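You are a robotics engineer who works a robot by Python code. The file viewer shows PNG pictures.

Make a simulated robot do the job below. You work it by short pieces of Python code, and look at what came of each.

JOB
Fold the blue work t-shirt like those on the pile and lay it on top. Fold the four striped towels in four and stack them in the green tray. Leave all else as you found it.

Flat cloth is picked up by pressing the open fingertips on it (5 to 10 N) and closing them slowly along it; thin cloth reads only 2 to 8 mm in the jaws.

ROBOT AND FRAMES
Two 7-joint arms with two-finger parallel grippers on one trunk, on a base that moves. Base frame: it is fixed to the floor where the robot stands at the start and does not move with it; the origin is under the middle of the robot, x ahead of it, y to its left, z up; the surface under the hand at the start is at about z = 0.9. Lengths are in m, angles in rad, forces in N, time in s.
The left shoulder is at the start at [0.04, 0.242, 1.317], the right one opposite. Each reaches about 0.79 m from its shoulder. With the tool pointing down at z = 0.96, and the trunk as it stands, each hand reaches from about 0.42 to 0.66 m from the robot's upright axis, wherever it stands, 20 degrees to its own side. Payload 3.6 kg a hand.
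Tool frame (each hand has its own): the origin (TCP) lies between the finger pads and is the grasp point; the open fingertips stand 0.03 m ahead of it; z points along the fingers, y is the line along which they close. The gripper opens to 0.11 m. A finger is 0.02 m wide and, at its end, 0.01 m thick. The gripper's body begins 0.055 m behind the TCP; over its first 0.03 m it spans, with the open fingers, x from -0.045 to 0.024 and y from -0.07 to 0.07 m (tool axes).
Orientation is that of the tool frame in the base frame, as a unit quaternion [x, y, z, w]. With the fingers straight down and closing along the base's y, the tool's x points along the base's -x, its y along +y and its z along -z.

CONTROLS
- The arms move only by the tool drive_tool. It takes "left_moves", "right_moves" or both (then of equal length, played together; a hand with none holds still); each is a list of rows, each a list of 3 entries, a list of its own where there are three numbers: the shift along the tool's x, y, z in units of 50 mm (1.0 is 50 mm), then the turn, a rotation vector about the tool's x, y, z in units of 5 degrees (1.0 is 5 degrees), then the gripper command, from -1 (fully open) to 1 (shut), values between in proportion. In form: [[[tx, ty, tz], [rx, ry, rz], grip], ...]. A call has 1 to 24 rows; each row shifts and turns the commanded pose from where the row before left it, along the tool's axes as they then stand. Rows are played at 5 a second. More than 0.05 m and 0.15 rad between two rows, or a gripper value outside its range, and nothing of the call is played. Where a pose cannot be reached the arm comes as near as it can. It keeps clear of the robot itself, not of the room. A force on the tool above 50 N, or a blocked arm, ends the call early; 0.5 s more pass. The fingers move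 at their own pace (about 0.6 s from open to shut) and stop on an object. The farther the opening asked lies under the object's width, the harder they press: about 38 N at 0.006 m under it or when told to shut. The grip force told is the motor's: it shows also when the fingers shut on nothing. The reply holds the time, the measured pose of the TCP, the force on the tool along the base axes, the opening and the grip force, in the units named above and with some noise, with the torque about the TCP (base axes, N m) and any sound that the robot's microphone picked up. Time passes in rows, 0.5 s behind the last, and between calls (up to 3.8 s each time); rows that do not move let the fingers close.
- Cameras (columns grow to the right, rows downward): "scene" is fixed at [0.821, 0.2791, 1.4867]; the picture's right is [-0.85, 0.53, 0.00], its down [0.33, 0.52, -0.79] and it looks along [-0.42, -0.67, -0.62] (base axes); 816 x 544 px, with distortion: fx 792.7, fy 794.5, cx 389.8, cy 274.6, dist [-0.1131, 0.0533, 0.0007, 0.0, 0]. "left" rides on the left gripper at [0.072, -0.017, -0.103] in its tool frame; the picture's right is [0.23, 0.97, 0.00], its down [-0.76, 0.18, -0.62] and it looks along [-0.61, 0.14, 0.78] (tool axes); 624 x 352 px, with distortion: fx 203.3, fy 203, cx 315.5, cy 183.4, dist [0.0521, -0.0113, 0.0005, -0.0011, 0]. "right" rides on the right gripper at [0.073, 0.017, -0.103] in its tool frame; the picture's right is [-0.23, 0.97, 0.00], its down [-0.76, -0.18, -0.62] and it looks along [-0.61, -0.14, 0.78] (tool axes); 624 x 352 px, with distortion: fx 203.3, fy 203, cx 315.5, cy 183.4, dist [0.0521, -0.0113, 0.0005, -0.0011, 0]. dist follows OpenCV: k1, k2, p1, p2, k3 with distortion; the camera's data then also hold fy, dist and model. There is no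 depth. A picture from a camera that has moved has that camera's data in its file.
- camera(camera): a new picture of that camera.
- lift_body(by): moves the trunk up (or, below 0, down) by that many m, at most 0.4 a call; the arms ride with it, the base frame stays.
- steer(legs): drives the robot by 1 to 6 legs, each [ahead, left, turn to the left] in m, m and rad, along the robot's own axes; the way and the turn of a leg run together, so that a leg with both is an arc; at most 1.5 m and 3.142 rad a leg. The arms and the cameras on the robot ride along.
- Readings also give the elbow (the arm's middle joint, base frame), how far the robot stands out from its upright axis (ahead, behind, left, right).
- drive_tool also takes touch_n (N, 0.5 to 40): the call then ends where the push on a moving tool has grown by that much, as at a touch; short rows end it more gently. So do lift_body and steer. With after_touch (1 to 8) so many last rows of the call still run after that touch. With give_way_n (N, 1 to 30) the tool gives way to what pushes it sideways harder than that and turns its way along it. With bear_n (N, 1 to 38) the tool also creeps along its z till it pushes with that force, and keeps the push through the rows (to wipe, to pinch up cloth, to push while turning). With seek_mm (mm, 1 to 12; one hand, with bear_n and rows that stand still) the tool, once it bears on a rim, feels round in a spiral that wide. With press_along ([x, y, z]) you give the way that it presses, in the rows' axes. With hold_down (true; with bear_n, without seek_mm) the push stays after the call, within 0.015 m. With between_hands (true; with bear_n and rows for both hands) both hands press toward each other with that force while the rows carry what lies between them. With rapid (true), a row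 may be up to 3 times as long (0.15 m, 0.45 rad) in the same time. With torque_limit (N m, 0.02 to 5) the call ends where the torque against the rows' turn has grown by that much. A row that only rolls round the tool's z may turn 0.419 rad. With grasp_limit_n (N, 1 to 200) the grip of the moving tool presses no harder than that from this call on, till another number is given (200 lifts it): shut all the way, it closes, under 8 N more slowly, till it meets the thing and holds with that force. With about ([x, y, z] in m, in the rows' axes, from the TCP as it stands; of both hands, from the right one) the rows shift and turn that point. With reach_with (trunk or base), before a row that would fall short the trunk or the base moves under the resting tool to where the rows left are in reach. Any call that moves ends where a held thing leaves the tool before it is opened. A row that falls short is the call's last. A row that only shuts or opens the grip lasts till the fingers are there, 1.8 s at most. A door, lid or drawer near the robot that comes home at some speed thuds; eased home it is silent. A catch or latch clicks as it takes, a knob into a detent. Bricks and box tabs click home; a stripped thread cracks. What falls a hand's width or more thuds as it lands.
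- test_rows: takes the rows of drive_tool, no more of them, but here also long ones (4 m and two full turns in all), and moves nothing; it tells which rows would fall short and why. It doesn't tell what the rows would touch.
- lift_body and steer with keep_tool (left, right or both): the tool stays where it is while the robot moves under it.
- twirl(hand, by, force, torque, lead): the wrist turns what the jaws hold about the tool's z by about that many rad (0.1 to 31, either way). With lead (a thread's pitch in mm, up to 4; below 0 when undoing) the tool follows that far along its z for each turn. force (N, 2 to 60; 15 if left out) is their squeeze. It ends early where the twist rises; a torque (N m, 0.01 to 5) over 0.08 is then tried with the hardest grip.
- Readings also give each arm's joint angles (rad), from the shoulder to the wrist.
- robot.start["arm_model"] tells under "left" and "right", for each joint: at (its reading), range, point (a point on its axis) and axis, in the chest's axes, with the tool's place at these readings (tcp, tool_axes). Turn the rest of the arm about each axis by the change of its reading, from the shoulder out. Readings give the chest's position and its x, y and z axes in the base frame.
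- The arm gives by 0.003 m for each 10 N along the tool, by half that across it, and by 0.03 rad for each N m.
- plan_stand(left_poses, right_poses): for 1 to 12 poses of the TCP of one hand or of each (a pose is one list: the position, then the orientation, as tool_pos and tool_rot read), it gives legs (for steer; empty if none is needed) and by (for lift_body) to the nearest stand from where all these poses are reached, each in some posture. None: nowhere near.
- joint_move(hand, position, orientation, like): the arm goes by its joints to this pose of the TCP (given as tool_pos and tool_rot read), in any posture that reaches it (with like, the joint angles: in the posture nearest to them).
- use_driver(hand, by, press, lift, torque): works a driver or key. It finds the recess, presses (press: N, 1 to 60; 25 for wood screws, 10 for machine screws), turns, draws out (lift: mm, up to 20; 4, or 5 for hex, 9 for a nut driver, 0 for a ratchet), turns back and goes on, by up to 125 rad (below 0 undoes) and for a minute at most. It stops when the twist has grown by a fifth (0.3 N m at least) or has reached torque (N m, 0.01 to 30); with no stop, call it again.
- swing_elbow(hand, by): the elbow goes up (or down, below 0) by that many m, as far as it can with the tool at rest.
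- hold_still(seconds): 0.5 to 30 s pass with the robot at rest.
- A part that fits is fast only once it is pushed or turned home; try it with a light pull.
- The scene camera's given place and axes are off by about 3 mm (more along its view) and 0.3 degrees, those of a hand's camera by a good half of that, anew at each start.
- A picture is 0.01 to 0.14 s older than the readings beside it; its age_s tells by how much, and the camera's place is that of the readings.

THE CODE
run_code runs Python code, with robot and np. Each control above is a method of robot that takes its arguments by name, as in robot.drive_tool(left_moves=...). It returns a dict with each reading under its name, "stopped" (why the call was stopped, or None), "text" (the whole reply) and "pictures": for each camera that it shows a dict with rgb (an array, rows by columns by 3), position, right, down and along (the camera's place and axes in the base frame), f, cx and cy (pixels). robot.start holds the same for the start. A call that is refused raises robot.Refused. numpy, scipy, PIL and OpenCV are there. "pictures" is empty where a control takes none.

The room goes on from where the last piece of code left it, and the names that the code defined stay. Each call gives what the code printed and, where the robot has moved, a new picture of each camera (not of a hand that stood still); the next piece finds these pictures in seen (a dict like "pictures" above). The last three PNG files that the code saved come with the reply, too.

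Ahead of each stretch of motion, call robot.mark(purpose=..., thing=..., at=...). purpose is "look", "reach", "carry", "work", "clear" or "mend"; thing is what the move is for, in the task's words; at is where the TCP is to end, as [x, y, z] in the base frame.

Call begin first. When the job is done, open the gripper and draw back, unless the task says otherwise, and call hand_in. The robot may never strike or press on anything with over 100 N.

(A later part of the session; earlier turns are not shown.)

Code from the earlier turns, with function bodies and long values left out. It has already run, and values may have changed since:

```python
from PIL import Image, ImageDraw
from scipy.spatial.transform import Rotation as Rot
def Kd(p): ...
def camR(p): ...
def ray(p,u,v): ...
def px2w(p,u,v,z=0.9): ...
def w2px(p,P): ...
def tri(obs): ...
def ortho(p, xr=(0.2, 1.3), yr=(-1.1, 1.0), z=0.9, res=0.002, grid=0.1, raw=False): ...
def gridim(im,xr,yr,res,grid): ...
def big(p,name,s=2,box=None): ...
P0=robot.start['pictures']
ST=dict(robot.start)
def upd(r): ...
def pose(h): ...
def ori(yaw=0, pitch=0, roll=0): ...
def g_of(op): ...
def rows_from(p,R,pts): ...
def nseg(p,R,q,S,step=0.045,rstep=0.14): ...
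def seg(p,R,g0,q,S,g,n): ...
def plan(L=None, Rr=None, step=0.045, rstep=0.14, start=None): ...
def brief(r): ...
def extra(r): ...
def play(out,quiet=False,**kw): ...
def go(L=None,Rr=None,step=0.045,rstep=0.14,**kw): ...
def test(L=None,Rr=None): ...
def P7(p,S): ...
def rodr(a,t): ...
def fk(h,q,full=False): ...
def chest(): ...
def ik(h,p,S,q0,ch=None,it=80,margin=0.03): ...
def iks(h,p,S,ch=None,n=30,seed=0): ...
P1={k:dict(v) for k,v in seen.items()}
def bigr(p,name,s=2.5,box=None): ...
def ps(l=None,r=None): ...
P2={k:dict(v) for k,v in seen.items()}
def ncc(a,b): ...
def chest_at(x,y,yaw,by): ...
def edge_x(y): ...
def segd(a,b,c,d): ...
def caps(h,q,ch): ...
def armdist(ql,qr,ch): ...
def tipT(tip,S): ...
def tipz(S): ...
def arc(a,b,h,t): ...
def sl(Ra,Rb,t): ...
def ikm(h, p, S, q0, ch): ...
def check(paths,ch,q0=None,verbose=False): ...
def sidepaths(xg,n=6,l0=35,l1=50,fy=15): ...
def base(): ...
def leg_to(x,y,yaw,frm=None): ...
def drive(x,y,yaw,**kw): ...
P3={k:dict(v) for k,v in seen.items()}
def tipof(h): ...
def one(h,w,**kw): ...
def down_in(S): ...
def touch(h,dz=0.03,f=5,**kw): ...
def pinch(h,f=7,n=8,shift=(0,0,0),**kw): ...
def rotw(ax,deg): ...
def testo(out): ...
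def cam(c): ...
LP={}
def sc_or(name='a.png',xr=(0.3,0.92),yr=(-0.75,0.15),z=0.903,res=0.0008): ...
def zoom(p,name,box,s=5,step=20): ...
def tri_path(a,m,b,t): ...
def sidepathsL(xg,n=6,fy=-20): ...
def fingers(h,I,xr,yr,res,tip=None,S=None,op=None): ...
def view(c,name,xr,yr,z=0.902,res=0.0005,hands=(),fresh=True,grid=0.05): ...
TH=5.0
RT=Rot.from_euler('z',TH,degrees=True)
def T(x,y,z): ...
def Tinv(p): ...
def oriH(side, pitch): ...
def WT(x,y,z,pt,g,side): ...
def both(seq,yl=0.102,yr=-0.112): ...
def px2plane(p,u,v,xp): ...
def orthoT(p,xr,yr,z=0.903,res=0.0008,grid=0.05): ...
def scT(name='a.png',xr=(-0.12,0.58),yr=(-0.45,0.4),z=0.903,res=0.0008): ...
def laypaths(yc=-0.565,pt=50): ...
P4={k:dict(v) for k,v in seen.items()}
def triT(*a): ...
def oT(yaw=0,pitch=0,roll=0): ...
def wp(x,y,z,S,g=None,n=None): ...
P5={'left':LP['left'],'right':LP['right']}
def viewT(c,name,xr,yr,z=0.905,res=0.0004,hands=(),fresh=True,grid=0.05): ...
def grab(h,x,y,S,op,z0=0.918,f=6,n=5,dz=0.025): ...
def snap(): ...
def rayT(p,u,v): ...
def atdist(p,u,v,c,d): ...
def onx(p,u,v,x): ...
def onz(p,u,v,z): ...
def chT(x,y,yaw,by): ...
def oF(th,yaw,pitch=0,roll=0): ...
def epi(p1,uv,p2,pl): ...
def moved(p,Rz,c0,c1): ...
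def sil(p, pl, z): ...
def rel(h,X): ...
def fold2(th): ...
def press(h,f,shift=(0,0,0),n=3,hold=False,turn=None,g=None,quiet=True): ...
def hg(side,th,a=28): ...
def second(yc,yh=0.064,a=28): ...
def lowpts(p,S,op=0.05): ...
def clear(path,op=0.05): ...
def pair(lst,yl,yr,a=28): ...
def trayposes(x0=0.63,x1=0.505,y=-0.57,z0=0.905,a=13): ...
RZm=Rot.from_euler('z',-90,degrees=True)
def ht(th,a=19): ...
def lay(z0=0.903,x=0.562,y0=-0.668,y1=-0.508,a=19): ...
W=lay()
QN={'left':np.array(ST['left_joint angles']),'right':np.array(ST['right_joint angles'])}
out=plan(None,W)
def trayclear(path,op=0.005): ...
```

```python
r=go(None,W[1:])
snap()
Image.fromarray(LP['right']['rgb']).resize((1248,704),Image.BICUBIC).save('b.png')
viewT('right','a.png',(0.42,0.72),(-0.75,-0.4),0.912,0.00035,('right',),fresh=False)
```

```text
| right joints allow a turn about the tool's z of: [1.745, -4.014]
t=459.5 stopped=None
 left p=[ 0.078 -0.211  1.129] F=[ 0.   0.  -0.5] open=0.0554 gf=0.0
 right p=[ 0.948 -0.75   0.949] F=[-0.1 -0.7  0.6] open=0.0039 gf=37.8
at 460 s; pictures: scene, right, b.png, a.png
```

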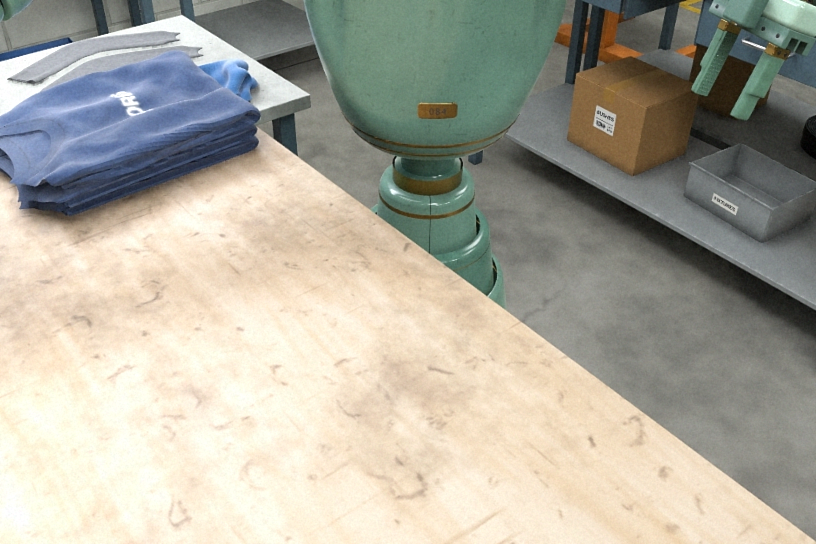

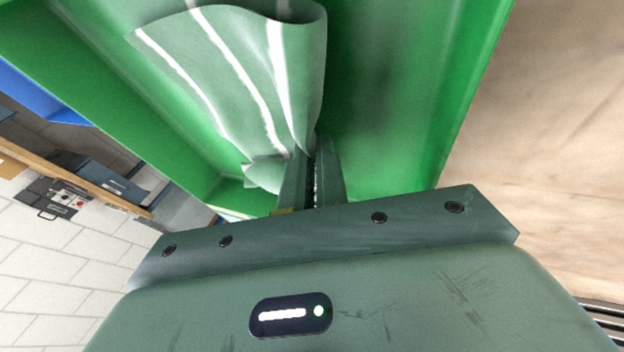

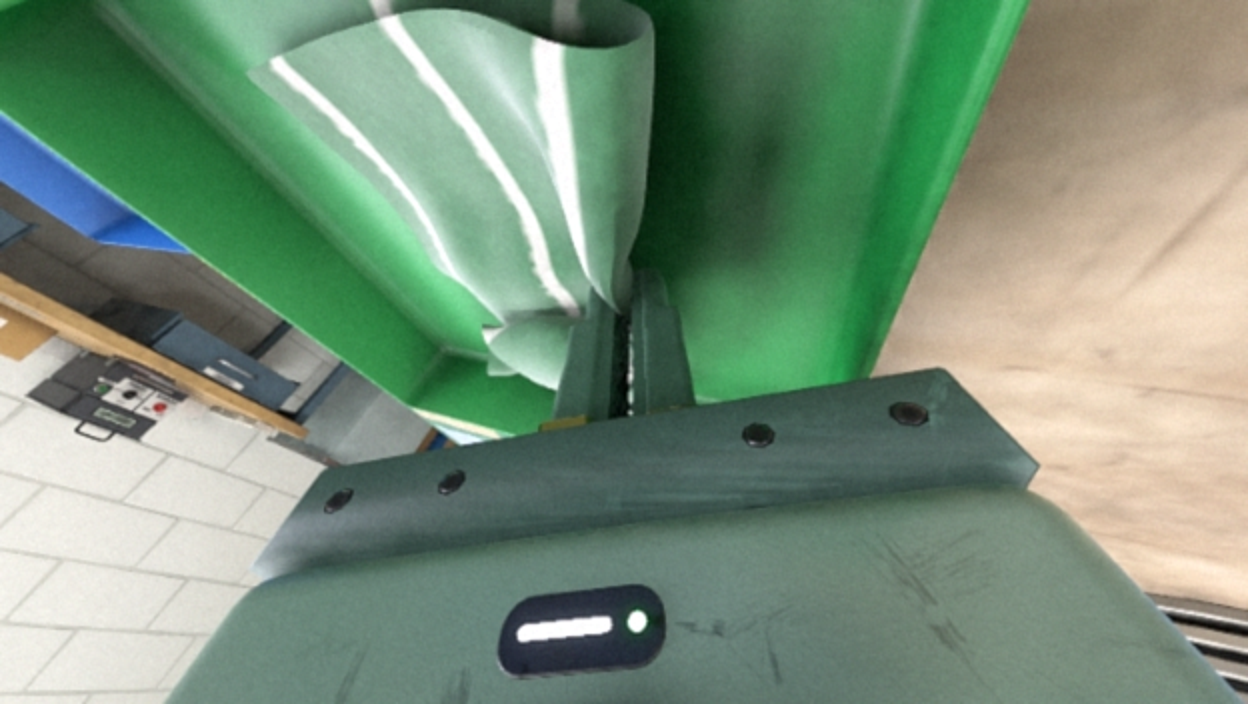

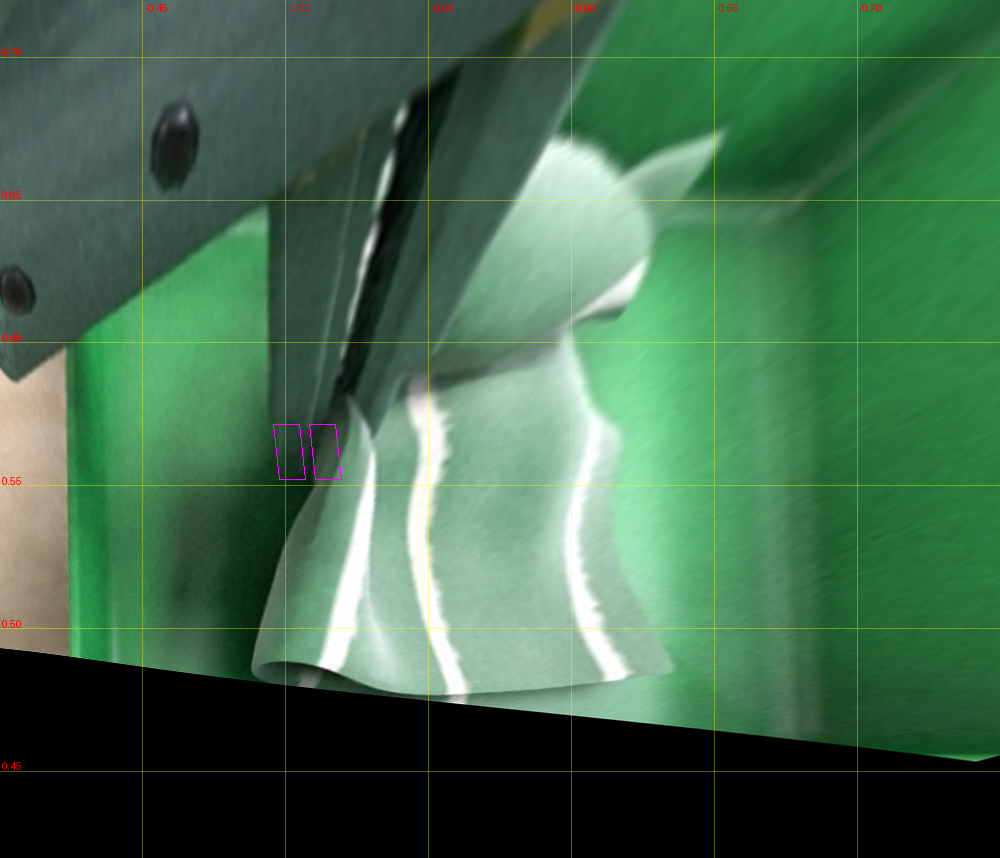

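```python
robot.mark(purpose='clear',thing='green towel',at=[float(v) for v in T(0.56,-0.55,1.10)])
x=0.562
r=go(None,[wp(x,-0.503,0.923,ht(22,15),g_of(0.02),2),wp(x,-0.482,0.932,ht(12,15),g_of(0.022),2),wp(x,-0.482,0.98,ht(8,15),None,2),wp(0.60,-0.56,1.07,ht(0,20),g_of(0.05))])
snap()
Image.fromarray(LP['right']['rgb']).resize((1248,704),Image.BICUBIC).save('b.png')
viewT('right','a.png',(0.42,0.72),(-0.75,-0.4),0.912,0.00035,('right',),fresh=False)
```

```text
| right joints allow a turn about the tool's z of: [2.094, -3.665]
t=461.9 stopped=None
 left p=[ 0.078 -0.211  1.129] F=[-0.2  0.1 -0.7] open=0.0554 gf=0.1
 right p=[ 0.989 -0.812  1.098] F=[0.  0.1 0.3] open=0.0500 gf=0.1
at 462 s; pictures: scene, right, b.png, a.png
```

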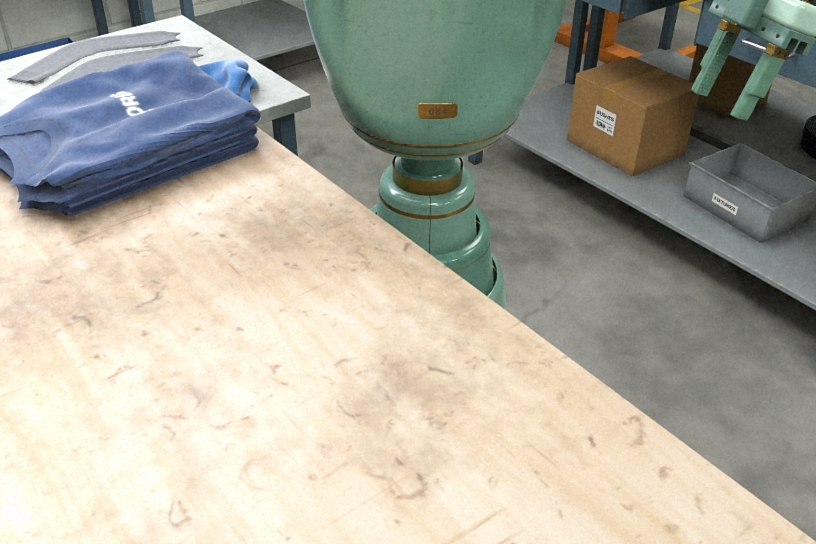

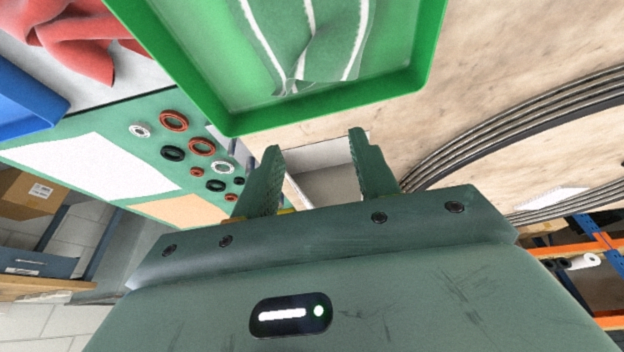

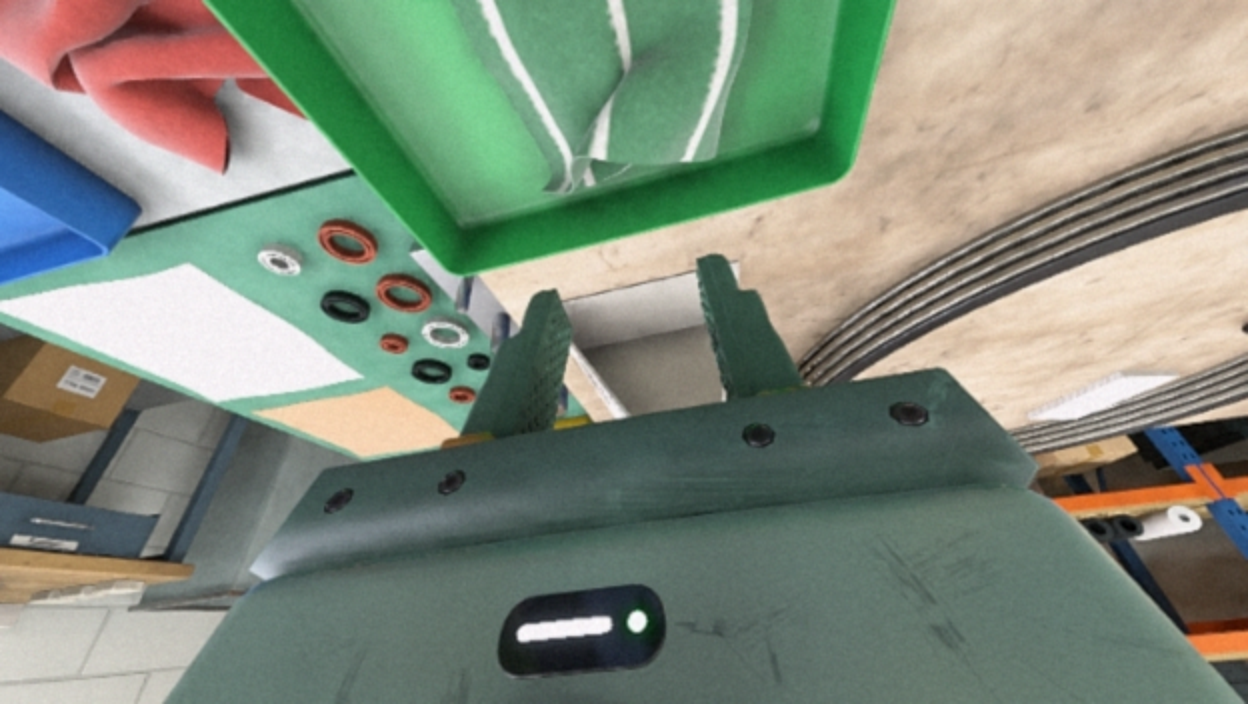

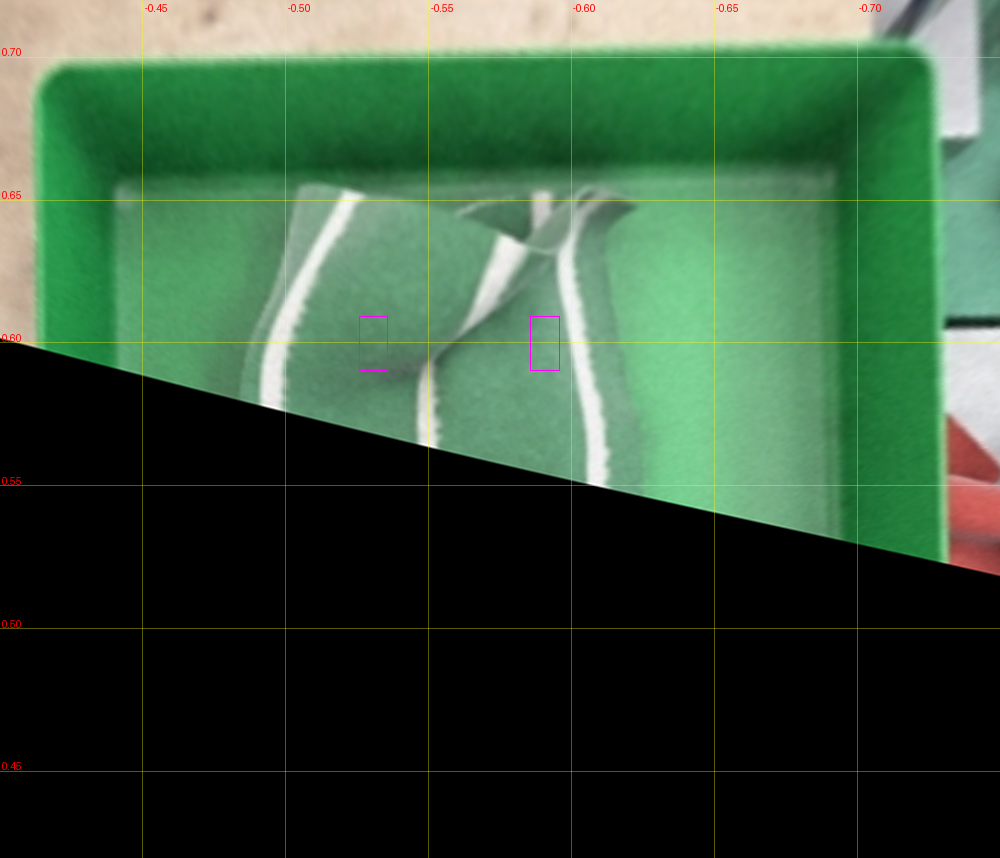

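```python
S=ht(0,32)
W=[wp(0.632,-0.563,0.96,S,g_of(0.07)),wp(0.636,-0.563,0.925,S,g_of(0.07),2)]
t=test(None,W+[wp(0.636,-0.553,0.908,S)])
if 'every row' in t['text']:
    robot.mark(purpose='work',thing='green towel',at=[float(v) for v in wp(0.636,-0.553,0.912,S)[0]])
    r=go(None,W,quiet=True)
    r=touch('right',0.02,2,quiet=True);print(Tinv(tipof('right')),r['right_wrist_force'])
    r=press('right',3,shift=(0,0.0105,0),n=4,g=g_of(0.091))
    p,S=pose('right')
    robot.mark(purpose='clear',thing='green towel',at=[float(v) for v in T(0.5,-0.55,1.13)])
    r=go(None,[(p+[0,0,0.04],S,None,2),wp(0.53,-0.55,1.10,ht(0,12),g_of(0.055))])
    snap()
    Image.fromarray(LP['right']['rgb']).resize((1248,704),Image.BICUBIC).save('b.png')
    viewT('right','a.png',(0.42,0.72),(-0.75,-0.4),0.912,0.00035,('right',),fresh=False)
```

```text
every row is in reach
[ 0.637 -0.562  0.91 ] [0.0, -0.3, 1.0]
right [ 0.637 -0.552  0.91 ] F [0.0, -1.1, 1.8] other F [-0.1, 0.2, -0.4] None 466.0
  | right joints allow a turn about the tool's z of: [1.745, -4.014]
t=468.5 stopped=None
 left p=[ 0.078 -0.211  1.129] F=[ 0.   0.  -0.5] open=0.0554 gf=0.1
 right p=[ 0.922 -0.806  1.128] F=[-0.4 -0.2  0.4] open=0.0547 gf=0.0
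at 469 s; pictures: scene, right, b.png, a.png
```

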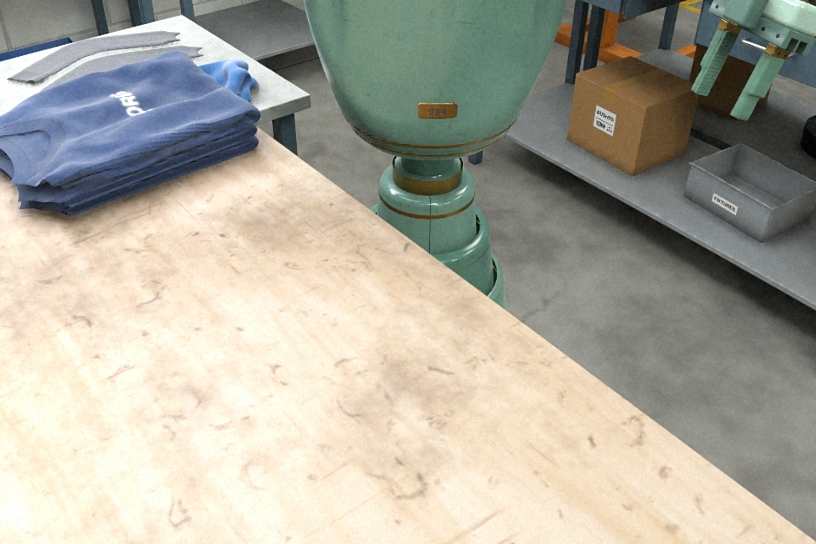

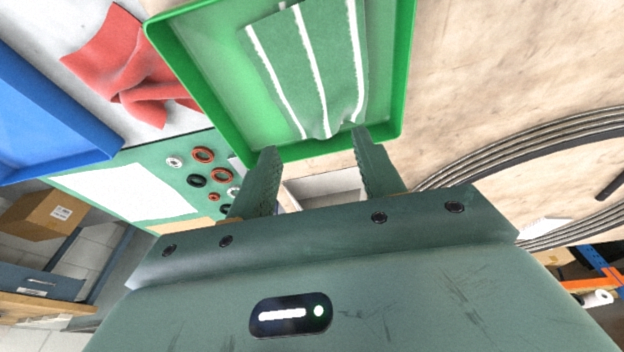

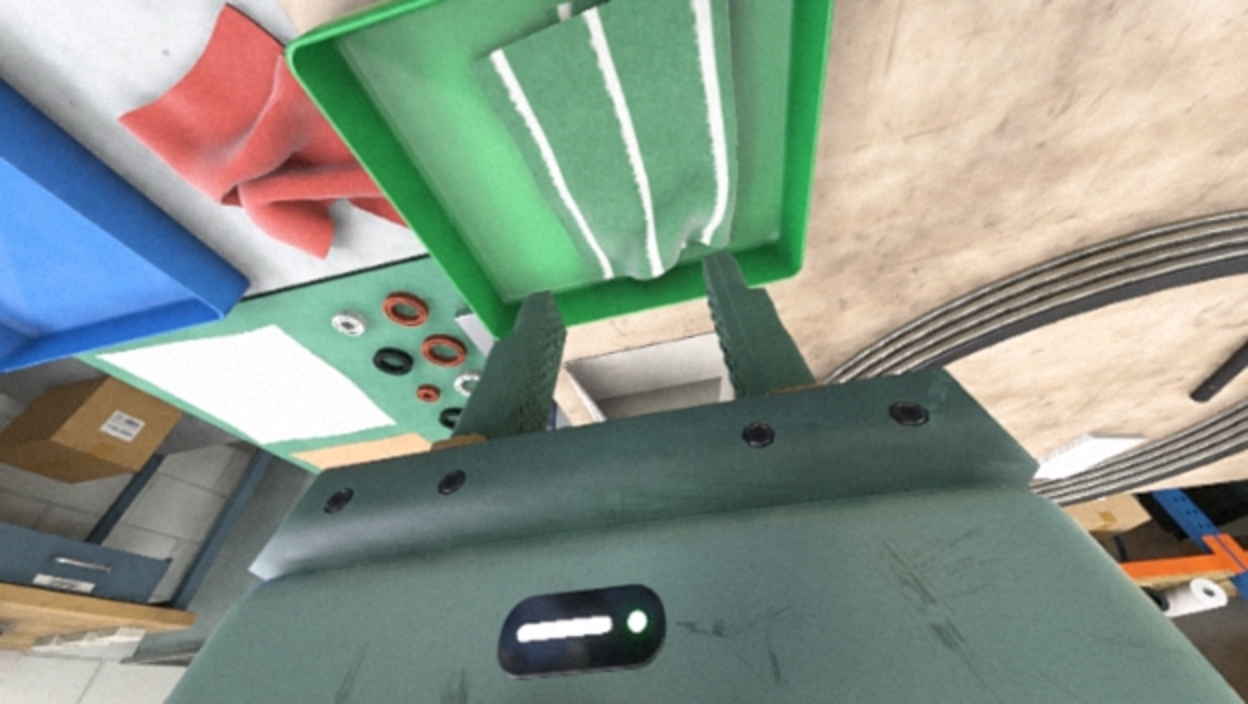

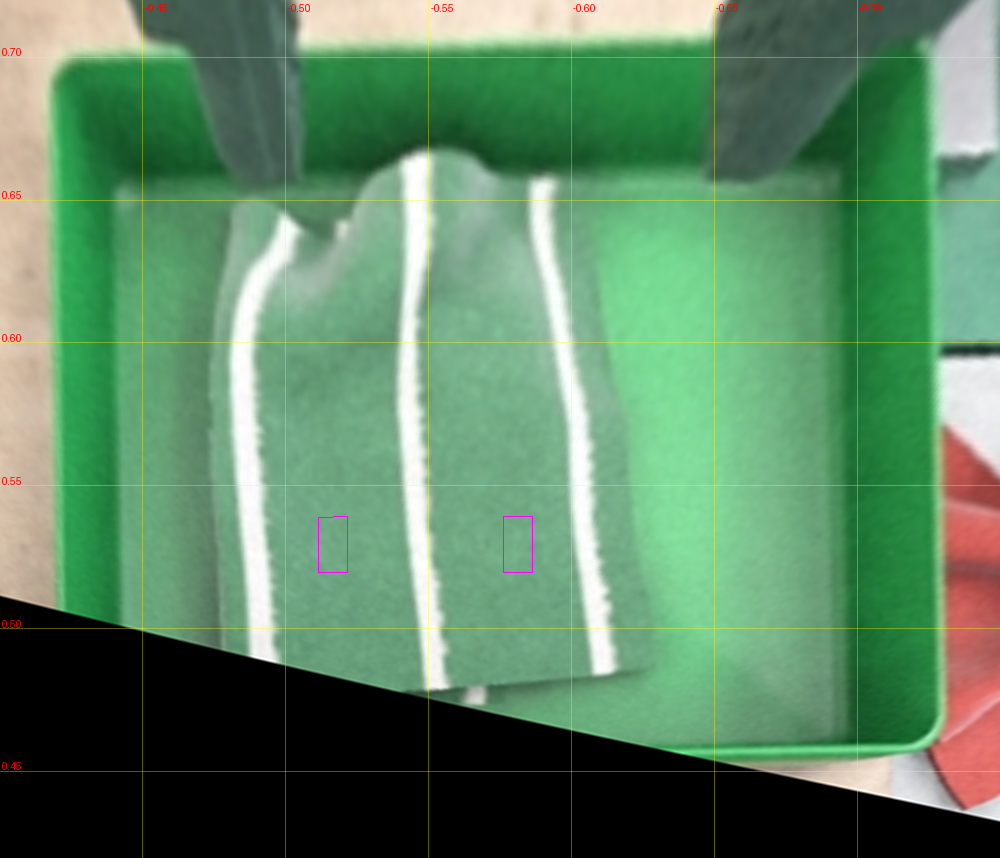

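```python
TRAY1=LP['right']
for i,P in enumerate([P0,P1,P2,P3,P4,P5]):
    try: print(i,type(P),Tinv(P['position']).round(3),RT.inv().apply(P['along']).round(2))
    except Exception as e: print(i,type(P),e)
```

```text
0 <class 'dict'> 'position'
1 <class 'dict'> 'position'
2 <class 'dict'> 'position'
3 <class 'dict'> 'position'
4 <class 'dict'> 'position'
5 <class 'dict'> 'position'
at 469 s; pictures: none, as the robot has not moved
```

```python
cands=[]
for i,P in enumerate([P0,P1,P2,P3,P4,P5]):
    for c,p in P.items():
        if isinstance(p,dict) and 'position' in p and c!='scene':
            uv=[np.ravel(w2px(p,T(*q,0.91))).round(0) for q in((0.365,0.425),(0.12,0.69),(0.48,0.68))]
            print(i,c,Tinv(p['position']).round(2),uv)
```

```text
0 right [ 0.   -0.05  1.17] [array([689., 181.]), array([-10000., -10000.]), array([-10000., -10000.])]
0 left [-0.06  0.27  1.18] [array([357., 257.]), array([549., 190.]), array([437., 288.])]
1 right [ 0.04 -0.02  1.31] [array([594.,   0.]), array([-10000., -10000.]), array([695.,  21.])]
1 left [0.06 0.49 1.34] [array([265.,  80.]), array([455., -10.]), array([346., 144.])]
2 right [ 0.04 -0.02  1.1 ] [array([701.,  84.]), array([-10000., -10000.]), array([-10000., -10000.])]
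2 left [0.06 0.49 1.13] [array([239., 151.]), array([512.,  68.]), array([346., 207.])]
3 right [ 0.25 -0.37  1.1 ] [array([652., 152.]), array([-10000., -10000.]), array([626., 185.])]
3 left [-0.03  0.06  1.13] [array([289., 214.]), array([410., 232.]), array([312., 243.])]
4 right [ 0.1  -0.67  1.36] [array([439., 316.]), array([509., 398.]), array([419., 324.])]
4 left [ 0.15 -0.33  1.36] [array([-10000., -10000.]), array([-10000., -10000.]), array([-10000., -10000.])]
5 left [0.06 0.58 1.26] [array([211., 176.]), array([372.,  86.]), array([315., 227.])]
5 right [0.11 0.38 1.24] [array([335., 125.]), array([ 613., -104.]), array([441., 156.])]
at 469 s; pictures: none, as the robot has not moved
```

```python
def relp(a,l,z,yaw=0,pitch=0,g=None,n=None):
    b=base();Rb=Rot.from_euler('z',b[2]);S=Rb*ori(yaw,pitch)
    tip=np.r_[b[:2],0]+Rb.apply([a,l,z]);w=(tipT(tip,S),S,g);return w+(n,) if n else w
L=[relp(0.47,0.13,1.10,-10,5,g_of(0.055))];Rr=[relp(0.47,-0.12,1.10,10,5,g_of(0.055))]
QN={'left':np.array(ST['left_joint angles']),'right':np.array(ST['right_joint angles'])}
out=plan(L,Rr,step=0.049);print(len(out['left']),check(out,chest(),QN));t=test(L,Rr)
if 'every row' in t['text']:
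    robot.mark(purpose='reach',thing='orange towel',at=[float(v) for v in T(0.3,0.35,0.94)])
    r=play(out,quiet=True)
    b=T(-0.30,0.40,0.9);r=drive(b[0],b[1],TH)
    snap()
    viewT('right','a.png',(0.18,0.6),(0.22,0.62),0.91,0.0004,('right',),fresh=False)
    viewT('left','b.png',(0.18,0.6),(0.22,0.62),0.91,0.0004,('left',),fresh=False)
```

```text
13 ({'left': 0.0002, 'right': 0.0002}, 0.085, 1.192, 0.43)
every row is in reach
t=477.9 stopped=None
 left p=[0.48  0.233 1.13 ] F=[ 0.1  0.2 -0.3] open=0.0554 gf=0.1
 right p=[ 0.502 -0.018  1.13 ] F=[-0.3  0.2  0.3] open=0.0547 gf=0.0
  | cut short: leg 1
 base [0.03  0.065] 4.7
at 478 s; pictures: scene, right, left, a.png, b.png
```

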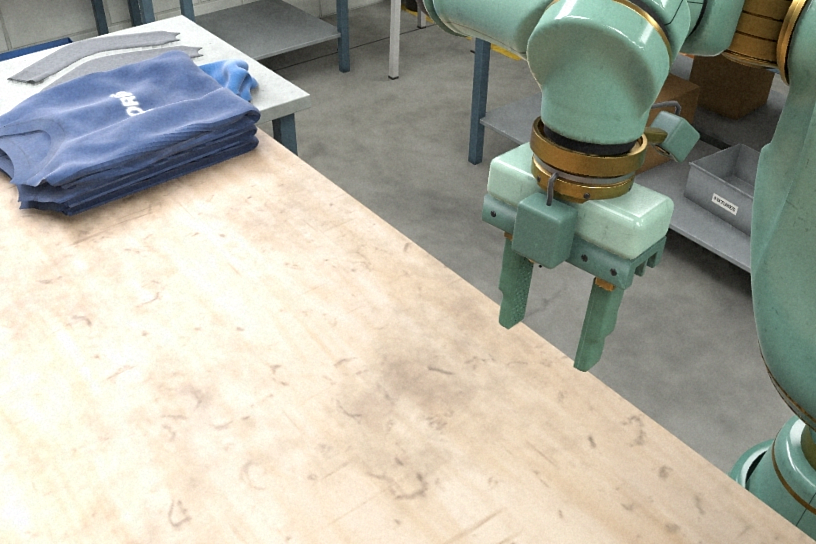

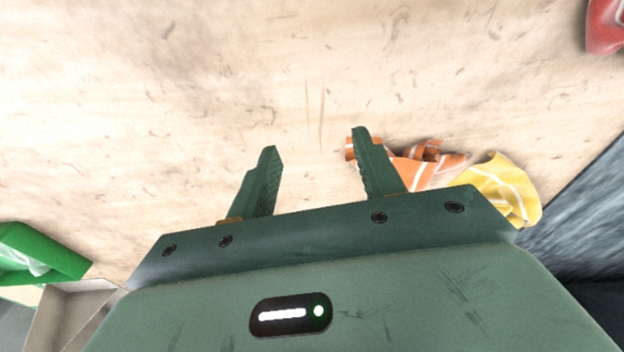

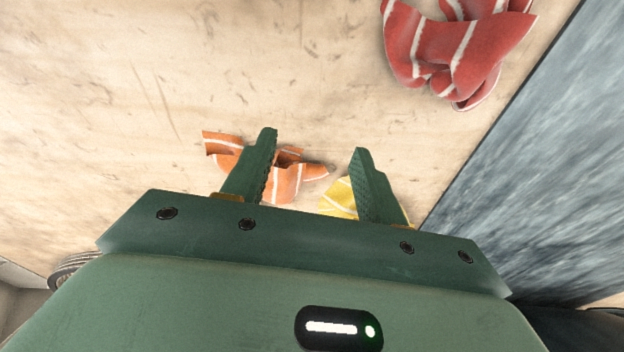

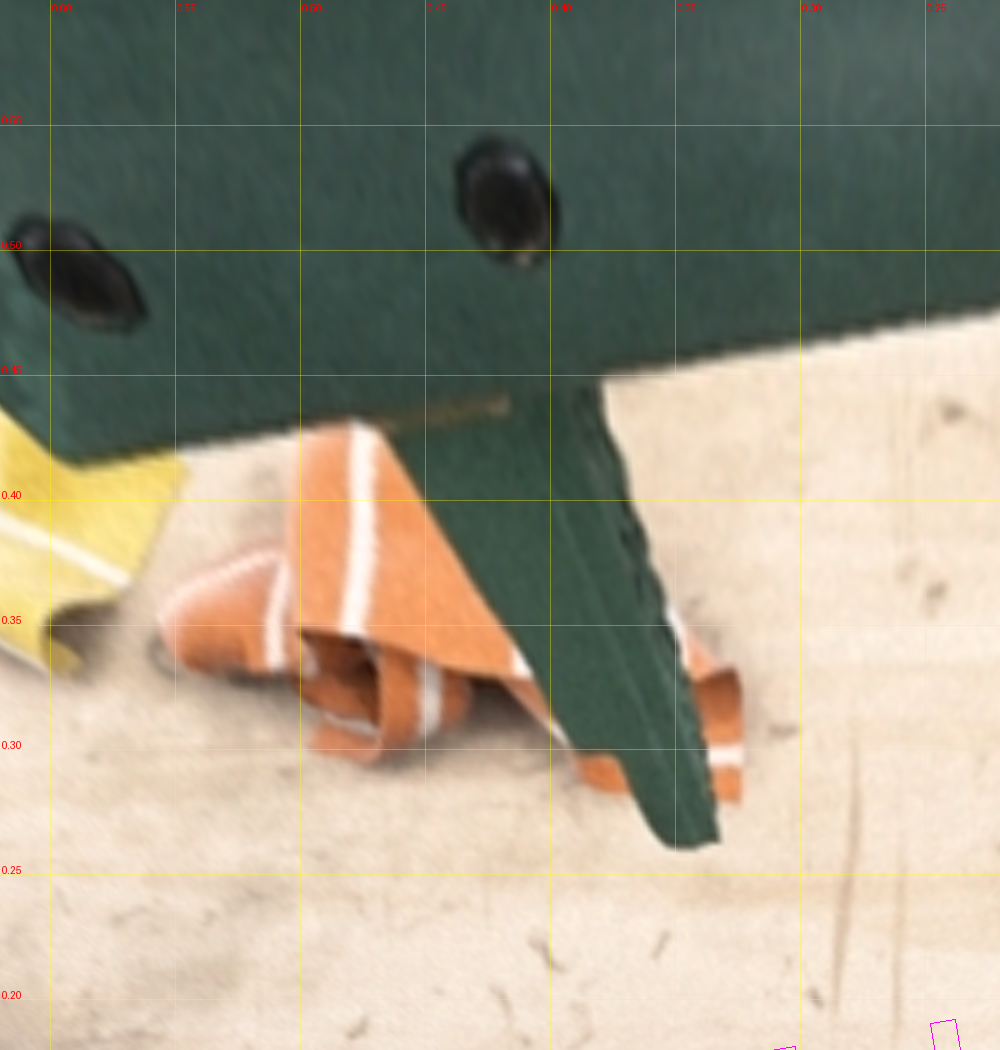

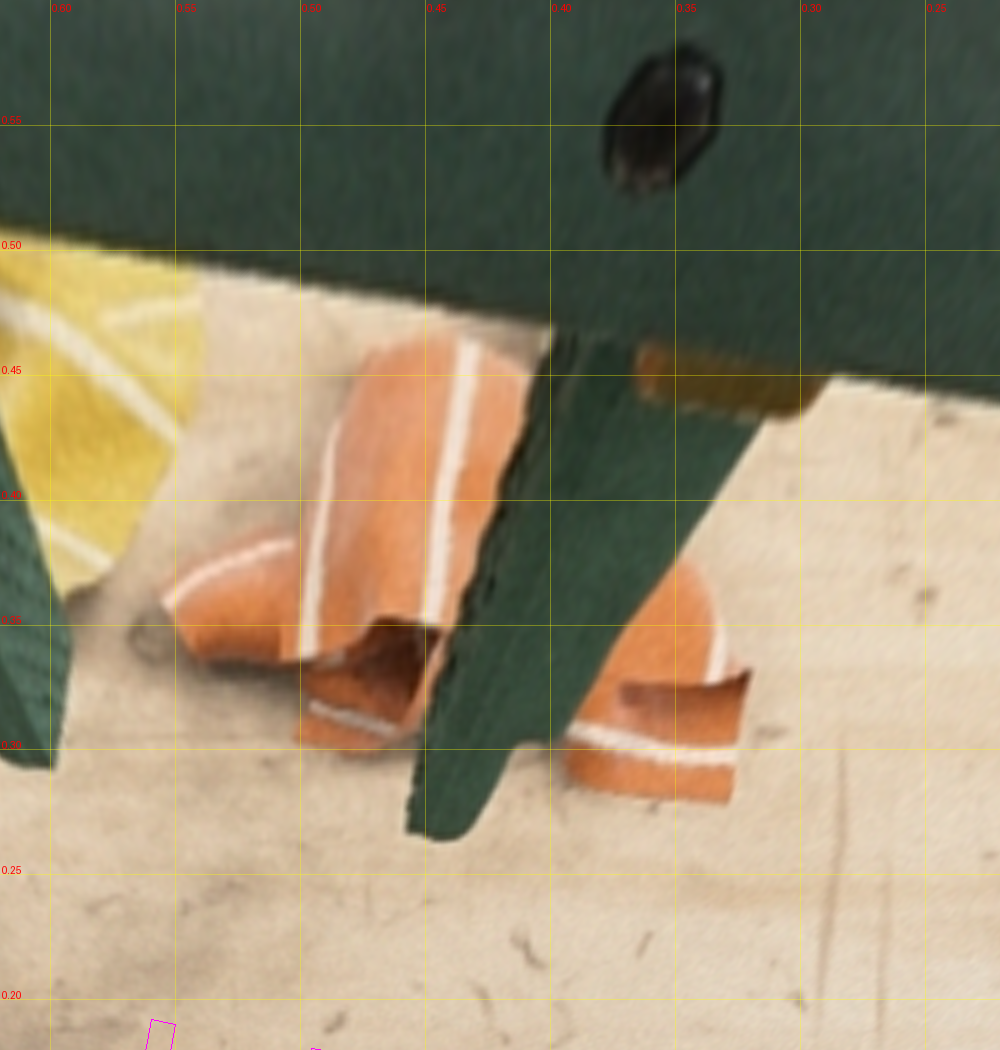

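```python
print(r['text'])
orthoT(P5['right'],(0.2,0.55),(0.26,0.62),0.915,0.00035).save('a.png')
orthoT(P1['left'],(0.0,0.62),(0.26,0.86),0.915,0.0006).save('b.png')
zoom(LP['left'],'c.png',(360,0,560,130),6)
```

```text
clock: 477.9
left_tool_pos: [0.4797, 0.2329, 1.1299]
left_tool_rot: [0.045, 0.998, -0.004, 0.044]
left_wrist_force: [0.1, 0.2, -0.3]
left_moment: [-0.02, 0.01, -0.01]
left_opening: 0.0554
left_grip_force: 0.1
left_joint angles: [1.791, 0.599, -1.429, 1.84, 2.351, -2.096, 1.792]
left_elbow: [0.3271, 0.485, 1.2659]
right_tool_pos: [0.5023, -0.0182, 1.1301]
right_tool_rot: [-0.127, 0.991, 0.006, 0.041]
right_wrist_force: [-0.3, 0.2, 0.3]
right_moment: [-0.03, -0.05, 0.0]
right_opening: 0.0547
right_grip_force: 0.0
right_joint angles: [1.806, 0.574, -1.45, 1.815, 2.354, -2.08, 1.782]
right_elbow: [0.393, -0.2931, 1.2712]
trunk travel left (down, up): [-0.347, 0.416]
robot x, y, heading: [0.0299, 0.0645, 0.082]
stands out: [0.51, 0.29, 0.46, 0.45]
chest position: [0.0692, 0.07, 1.2338]
chest axes: [[0.9908, 0.0799, -0.1092], [-0.0804, 0.9968, -0.0003], [0.1088, 0.0091, 0.994]]
cut short: leg 1
at 478 s; pictures: a.png, b.png, c.png
```

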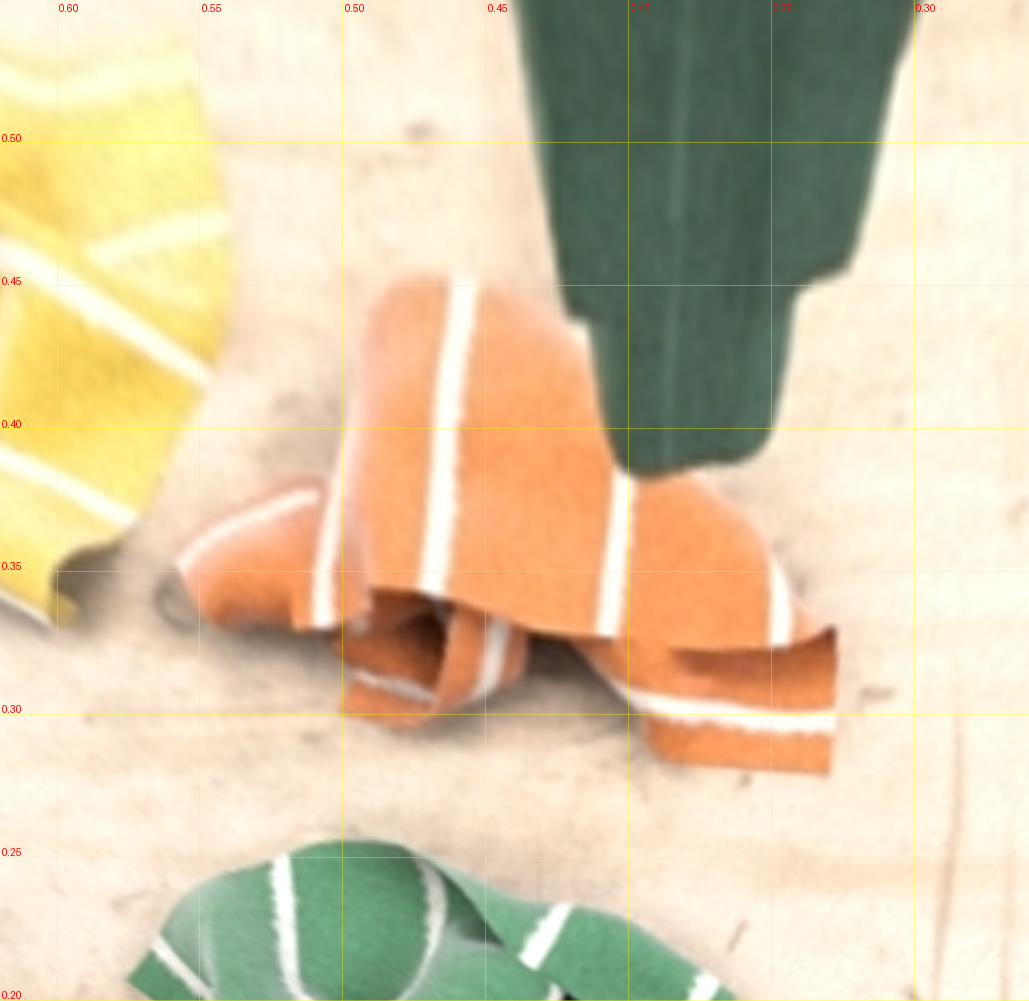

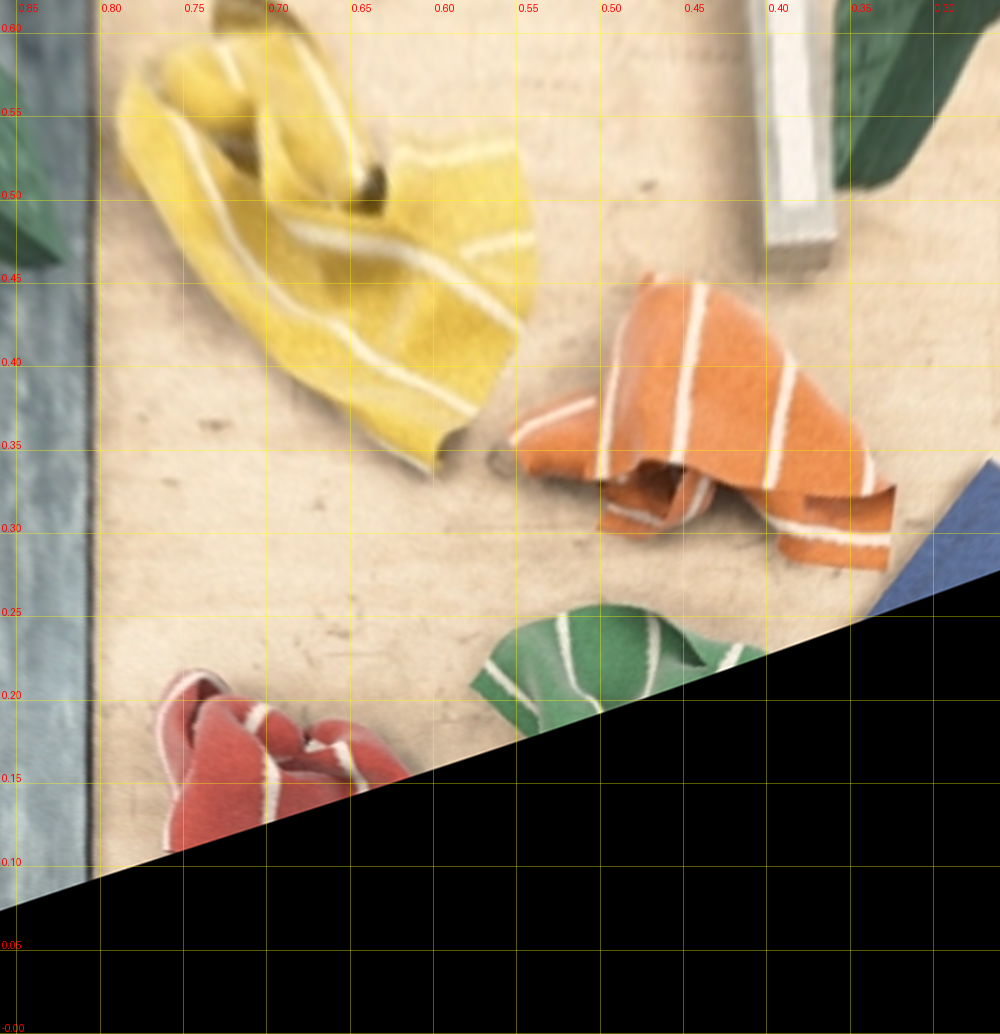

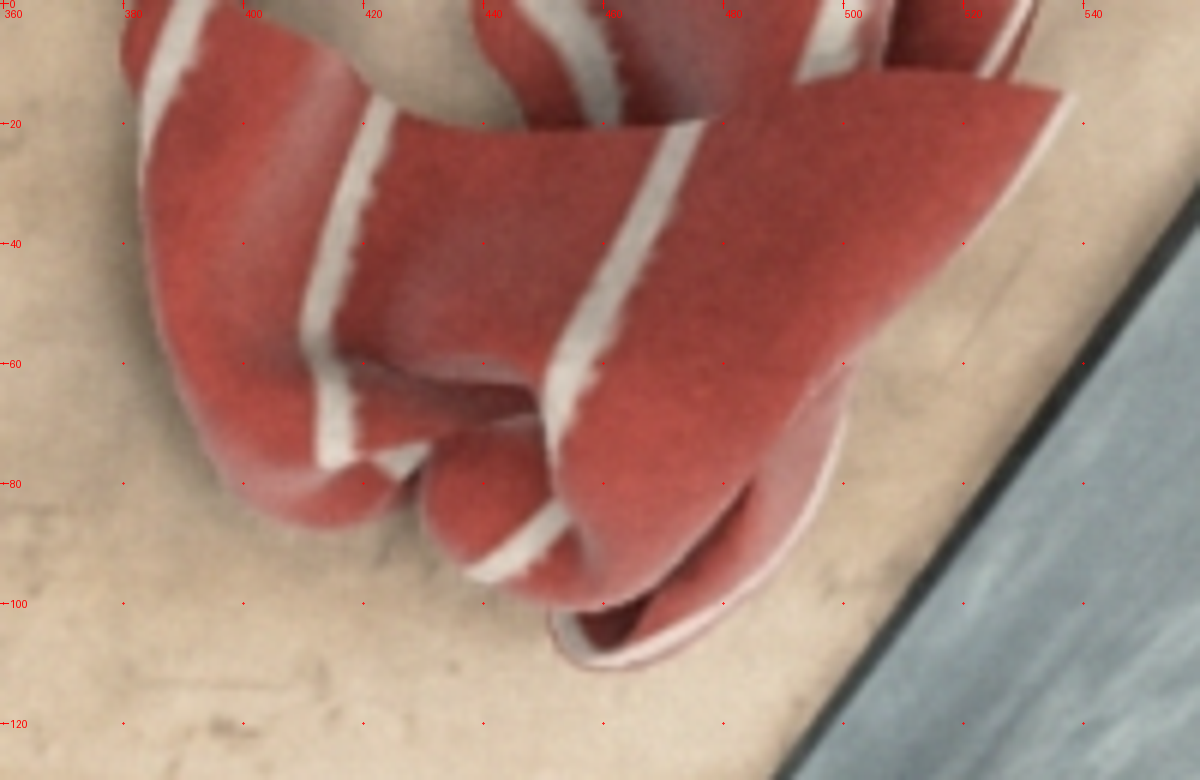

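```python
Lc,Rc=LP['left'],LP['right']
def back(p,x,y,z): return tuple(np.ravel(w2px(p,T(x,y,z))))
def tri_o(*a):
    # points picked in ortho views: (picture, x', y', ortho height)
    return triT(*[(p,*back(p,x,y,z)) for p,x,y,z in a])
print('O1');tri_o((Lc,0.278,0.329,0.91),(Rc,0.279,0.324,0.91),(P5['right'],0.279,0.329,0.915),(P1['left'],0.277,0.328,0.915))
print('fold of short edge');tri_o((Lc,0.332,0.320,0.91),(Rc,0.333,0.325,0.91),(P5['right'],0.331,0.327,0.915),(P1['left'],0.329,0.323,0.915))
print('stripe1 end');tri_o((Lc,0.336,0.496,0.91),(Rc,0.333,0.510,0.91),(P5['right'],0.331,0.507,0.915),(P1['left'],0.332,0.499,0.915))
print('K1');tri_o((Lc,0.335,0.508,0.91),(P5['right'],0.330,0.517,0.915),(P1['left'],0.332,0.507,0.915))
print('stripe2 end');tri_o((Lc,0.350,0.448,0.91),(Rc,0.346,0.479,0.91),(P5['right'],0.342,0.468,0.915),(P1['left'],0.342,0.453,0.915))
print('stripe3 end');tri_o((Rc,0.329,0.412,0.91),(P5['right'],0.327,0.407,0.915),(P1['left'],0.327,0.398,0.915))
print('arch top');tri_o((Lc,0.353,0.470,0.91),(Rc,0.348,0.501,0.91),(P5['right'],0.344,0.490,0.915),(P1['left'],0.343,0.477,0.915))
print('third corner');tri_o((Lc,0.302,0.503,0.91),(Rc,0.301,0.497,0.91),(P5['right'],0.30,0.502,0.915),(P1['left'],0.302,0.503,0.915))
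print('O1 flap end');tri_o((Lc,0.287,0.392,0.91),(Rc,0.286,0.387,0.91),(P5['right'],0.286,0.391,0.915),(P1['left'],0.286,0.391,0.915))
zoom(Lc,'a.png',(190,115,350,215),8);zoom(Rc,'b.png',(335,120,495,220),8)
```

```text
O1
[0.282 0.326 0.905] [0.7 0.4 1.7 1. ]
fold of short edge
[0.328 0.325 0.917] [0.7 0.6 1.7 0.7]
stripe1 end
[0.321 0.499 0.929] [0.6 1.5 1.6 0.9]
K1
[0.317 0.508 0.935] [1.  0.6 1.2]
stripe2 end
[0.319 0.457 0.947] [0.2 1.5 1.3 1. ]
stripe3 end
[0.314 0.403 0.933] [1.3 1.3 1. ]
arch top
[0.321 0.477 0.947] [0.9 1.5 1.1 0.5]
third corner
[0.307 0.504 0.904] [0.5 1.1 1.6 0.8]
O1 flap end
[0.291 0.39  0.905] [0.2 0.7 1.1 0.6]
at 478 s; pictures: a.png, b.png
```

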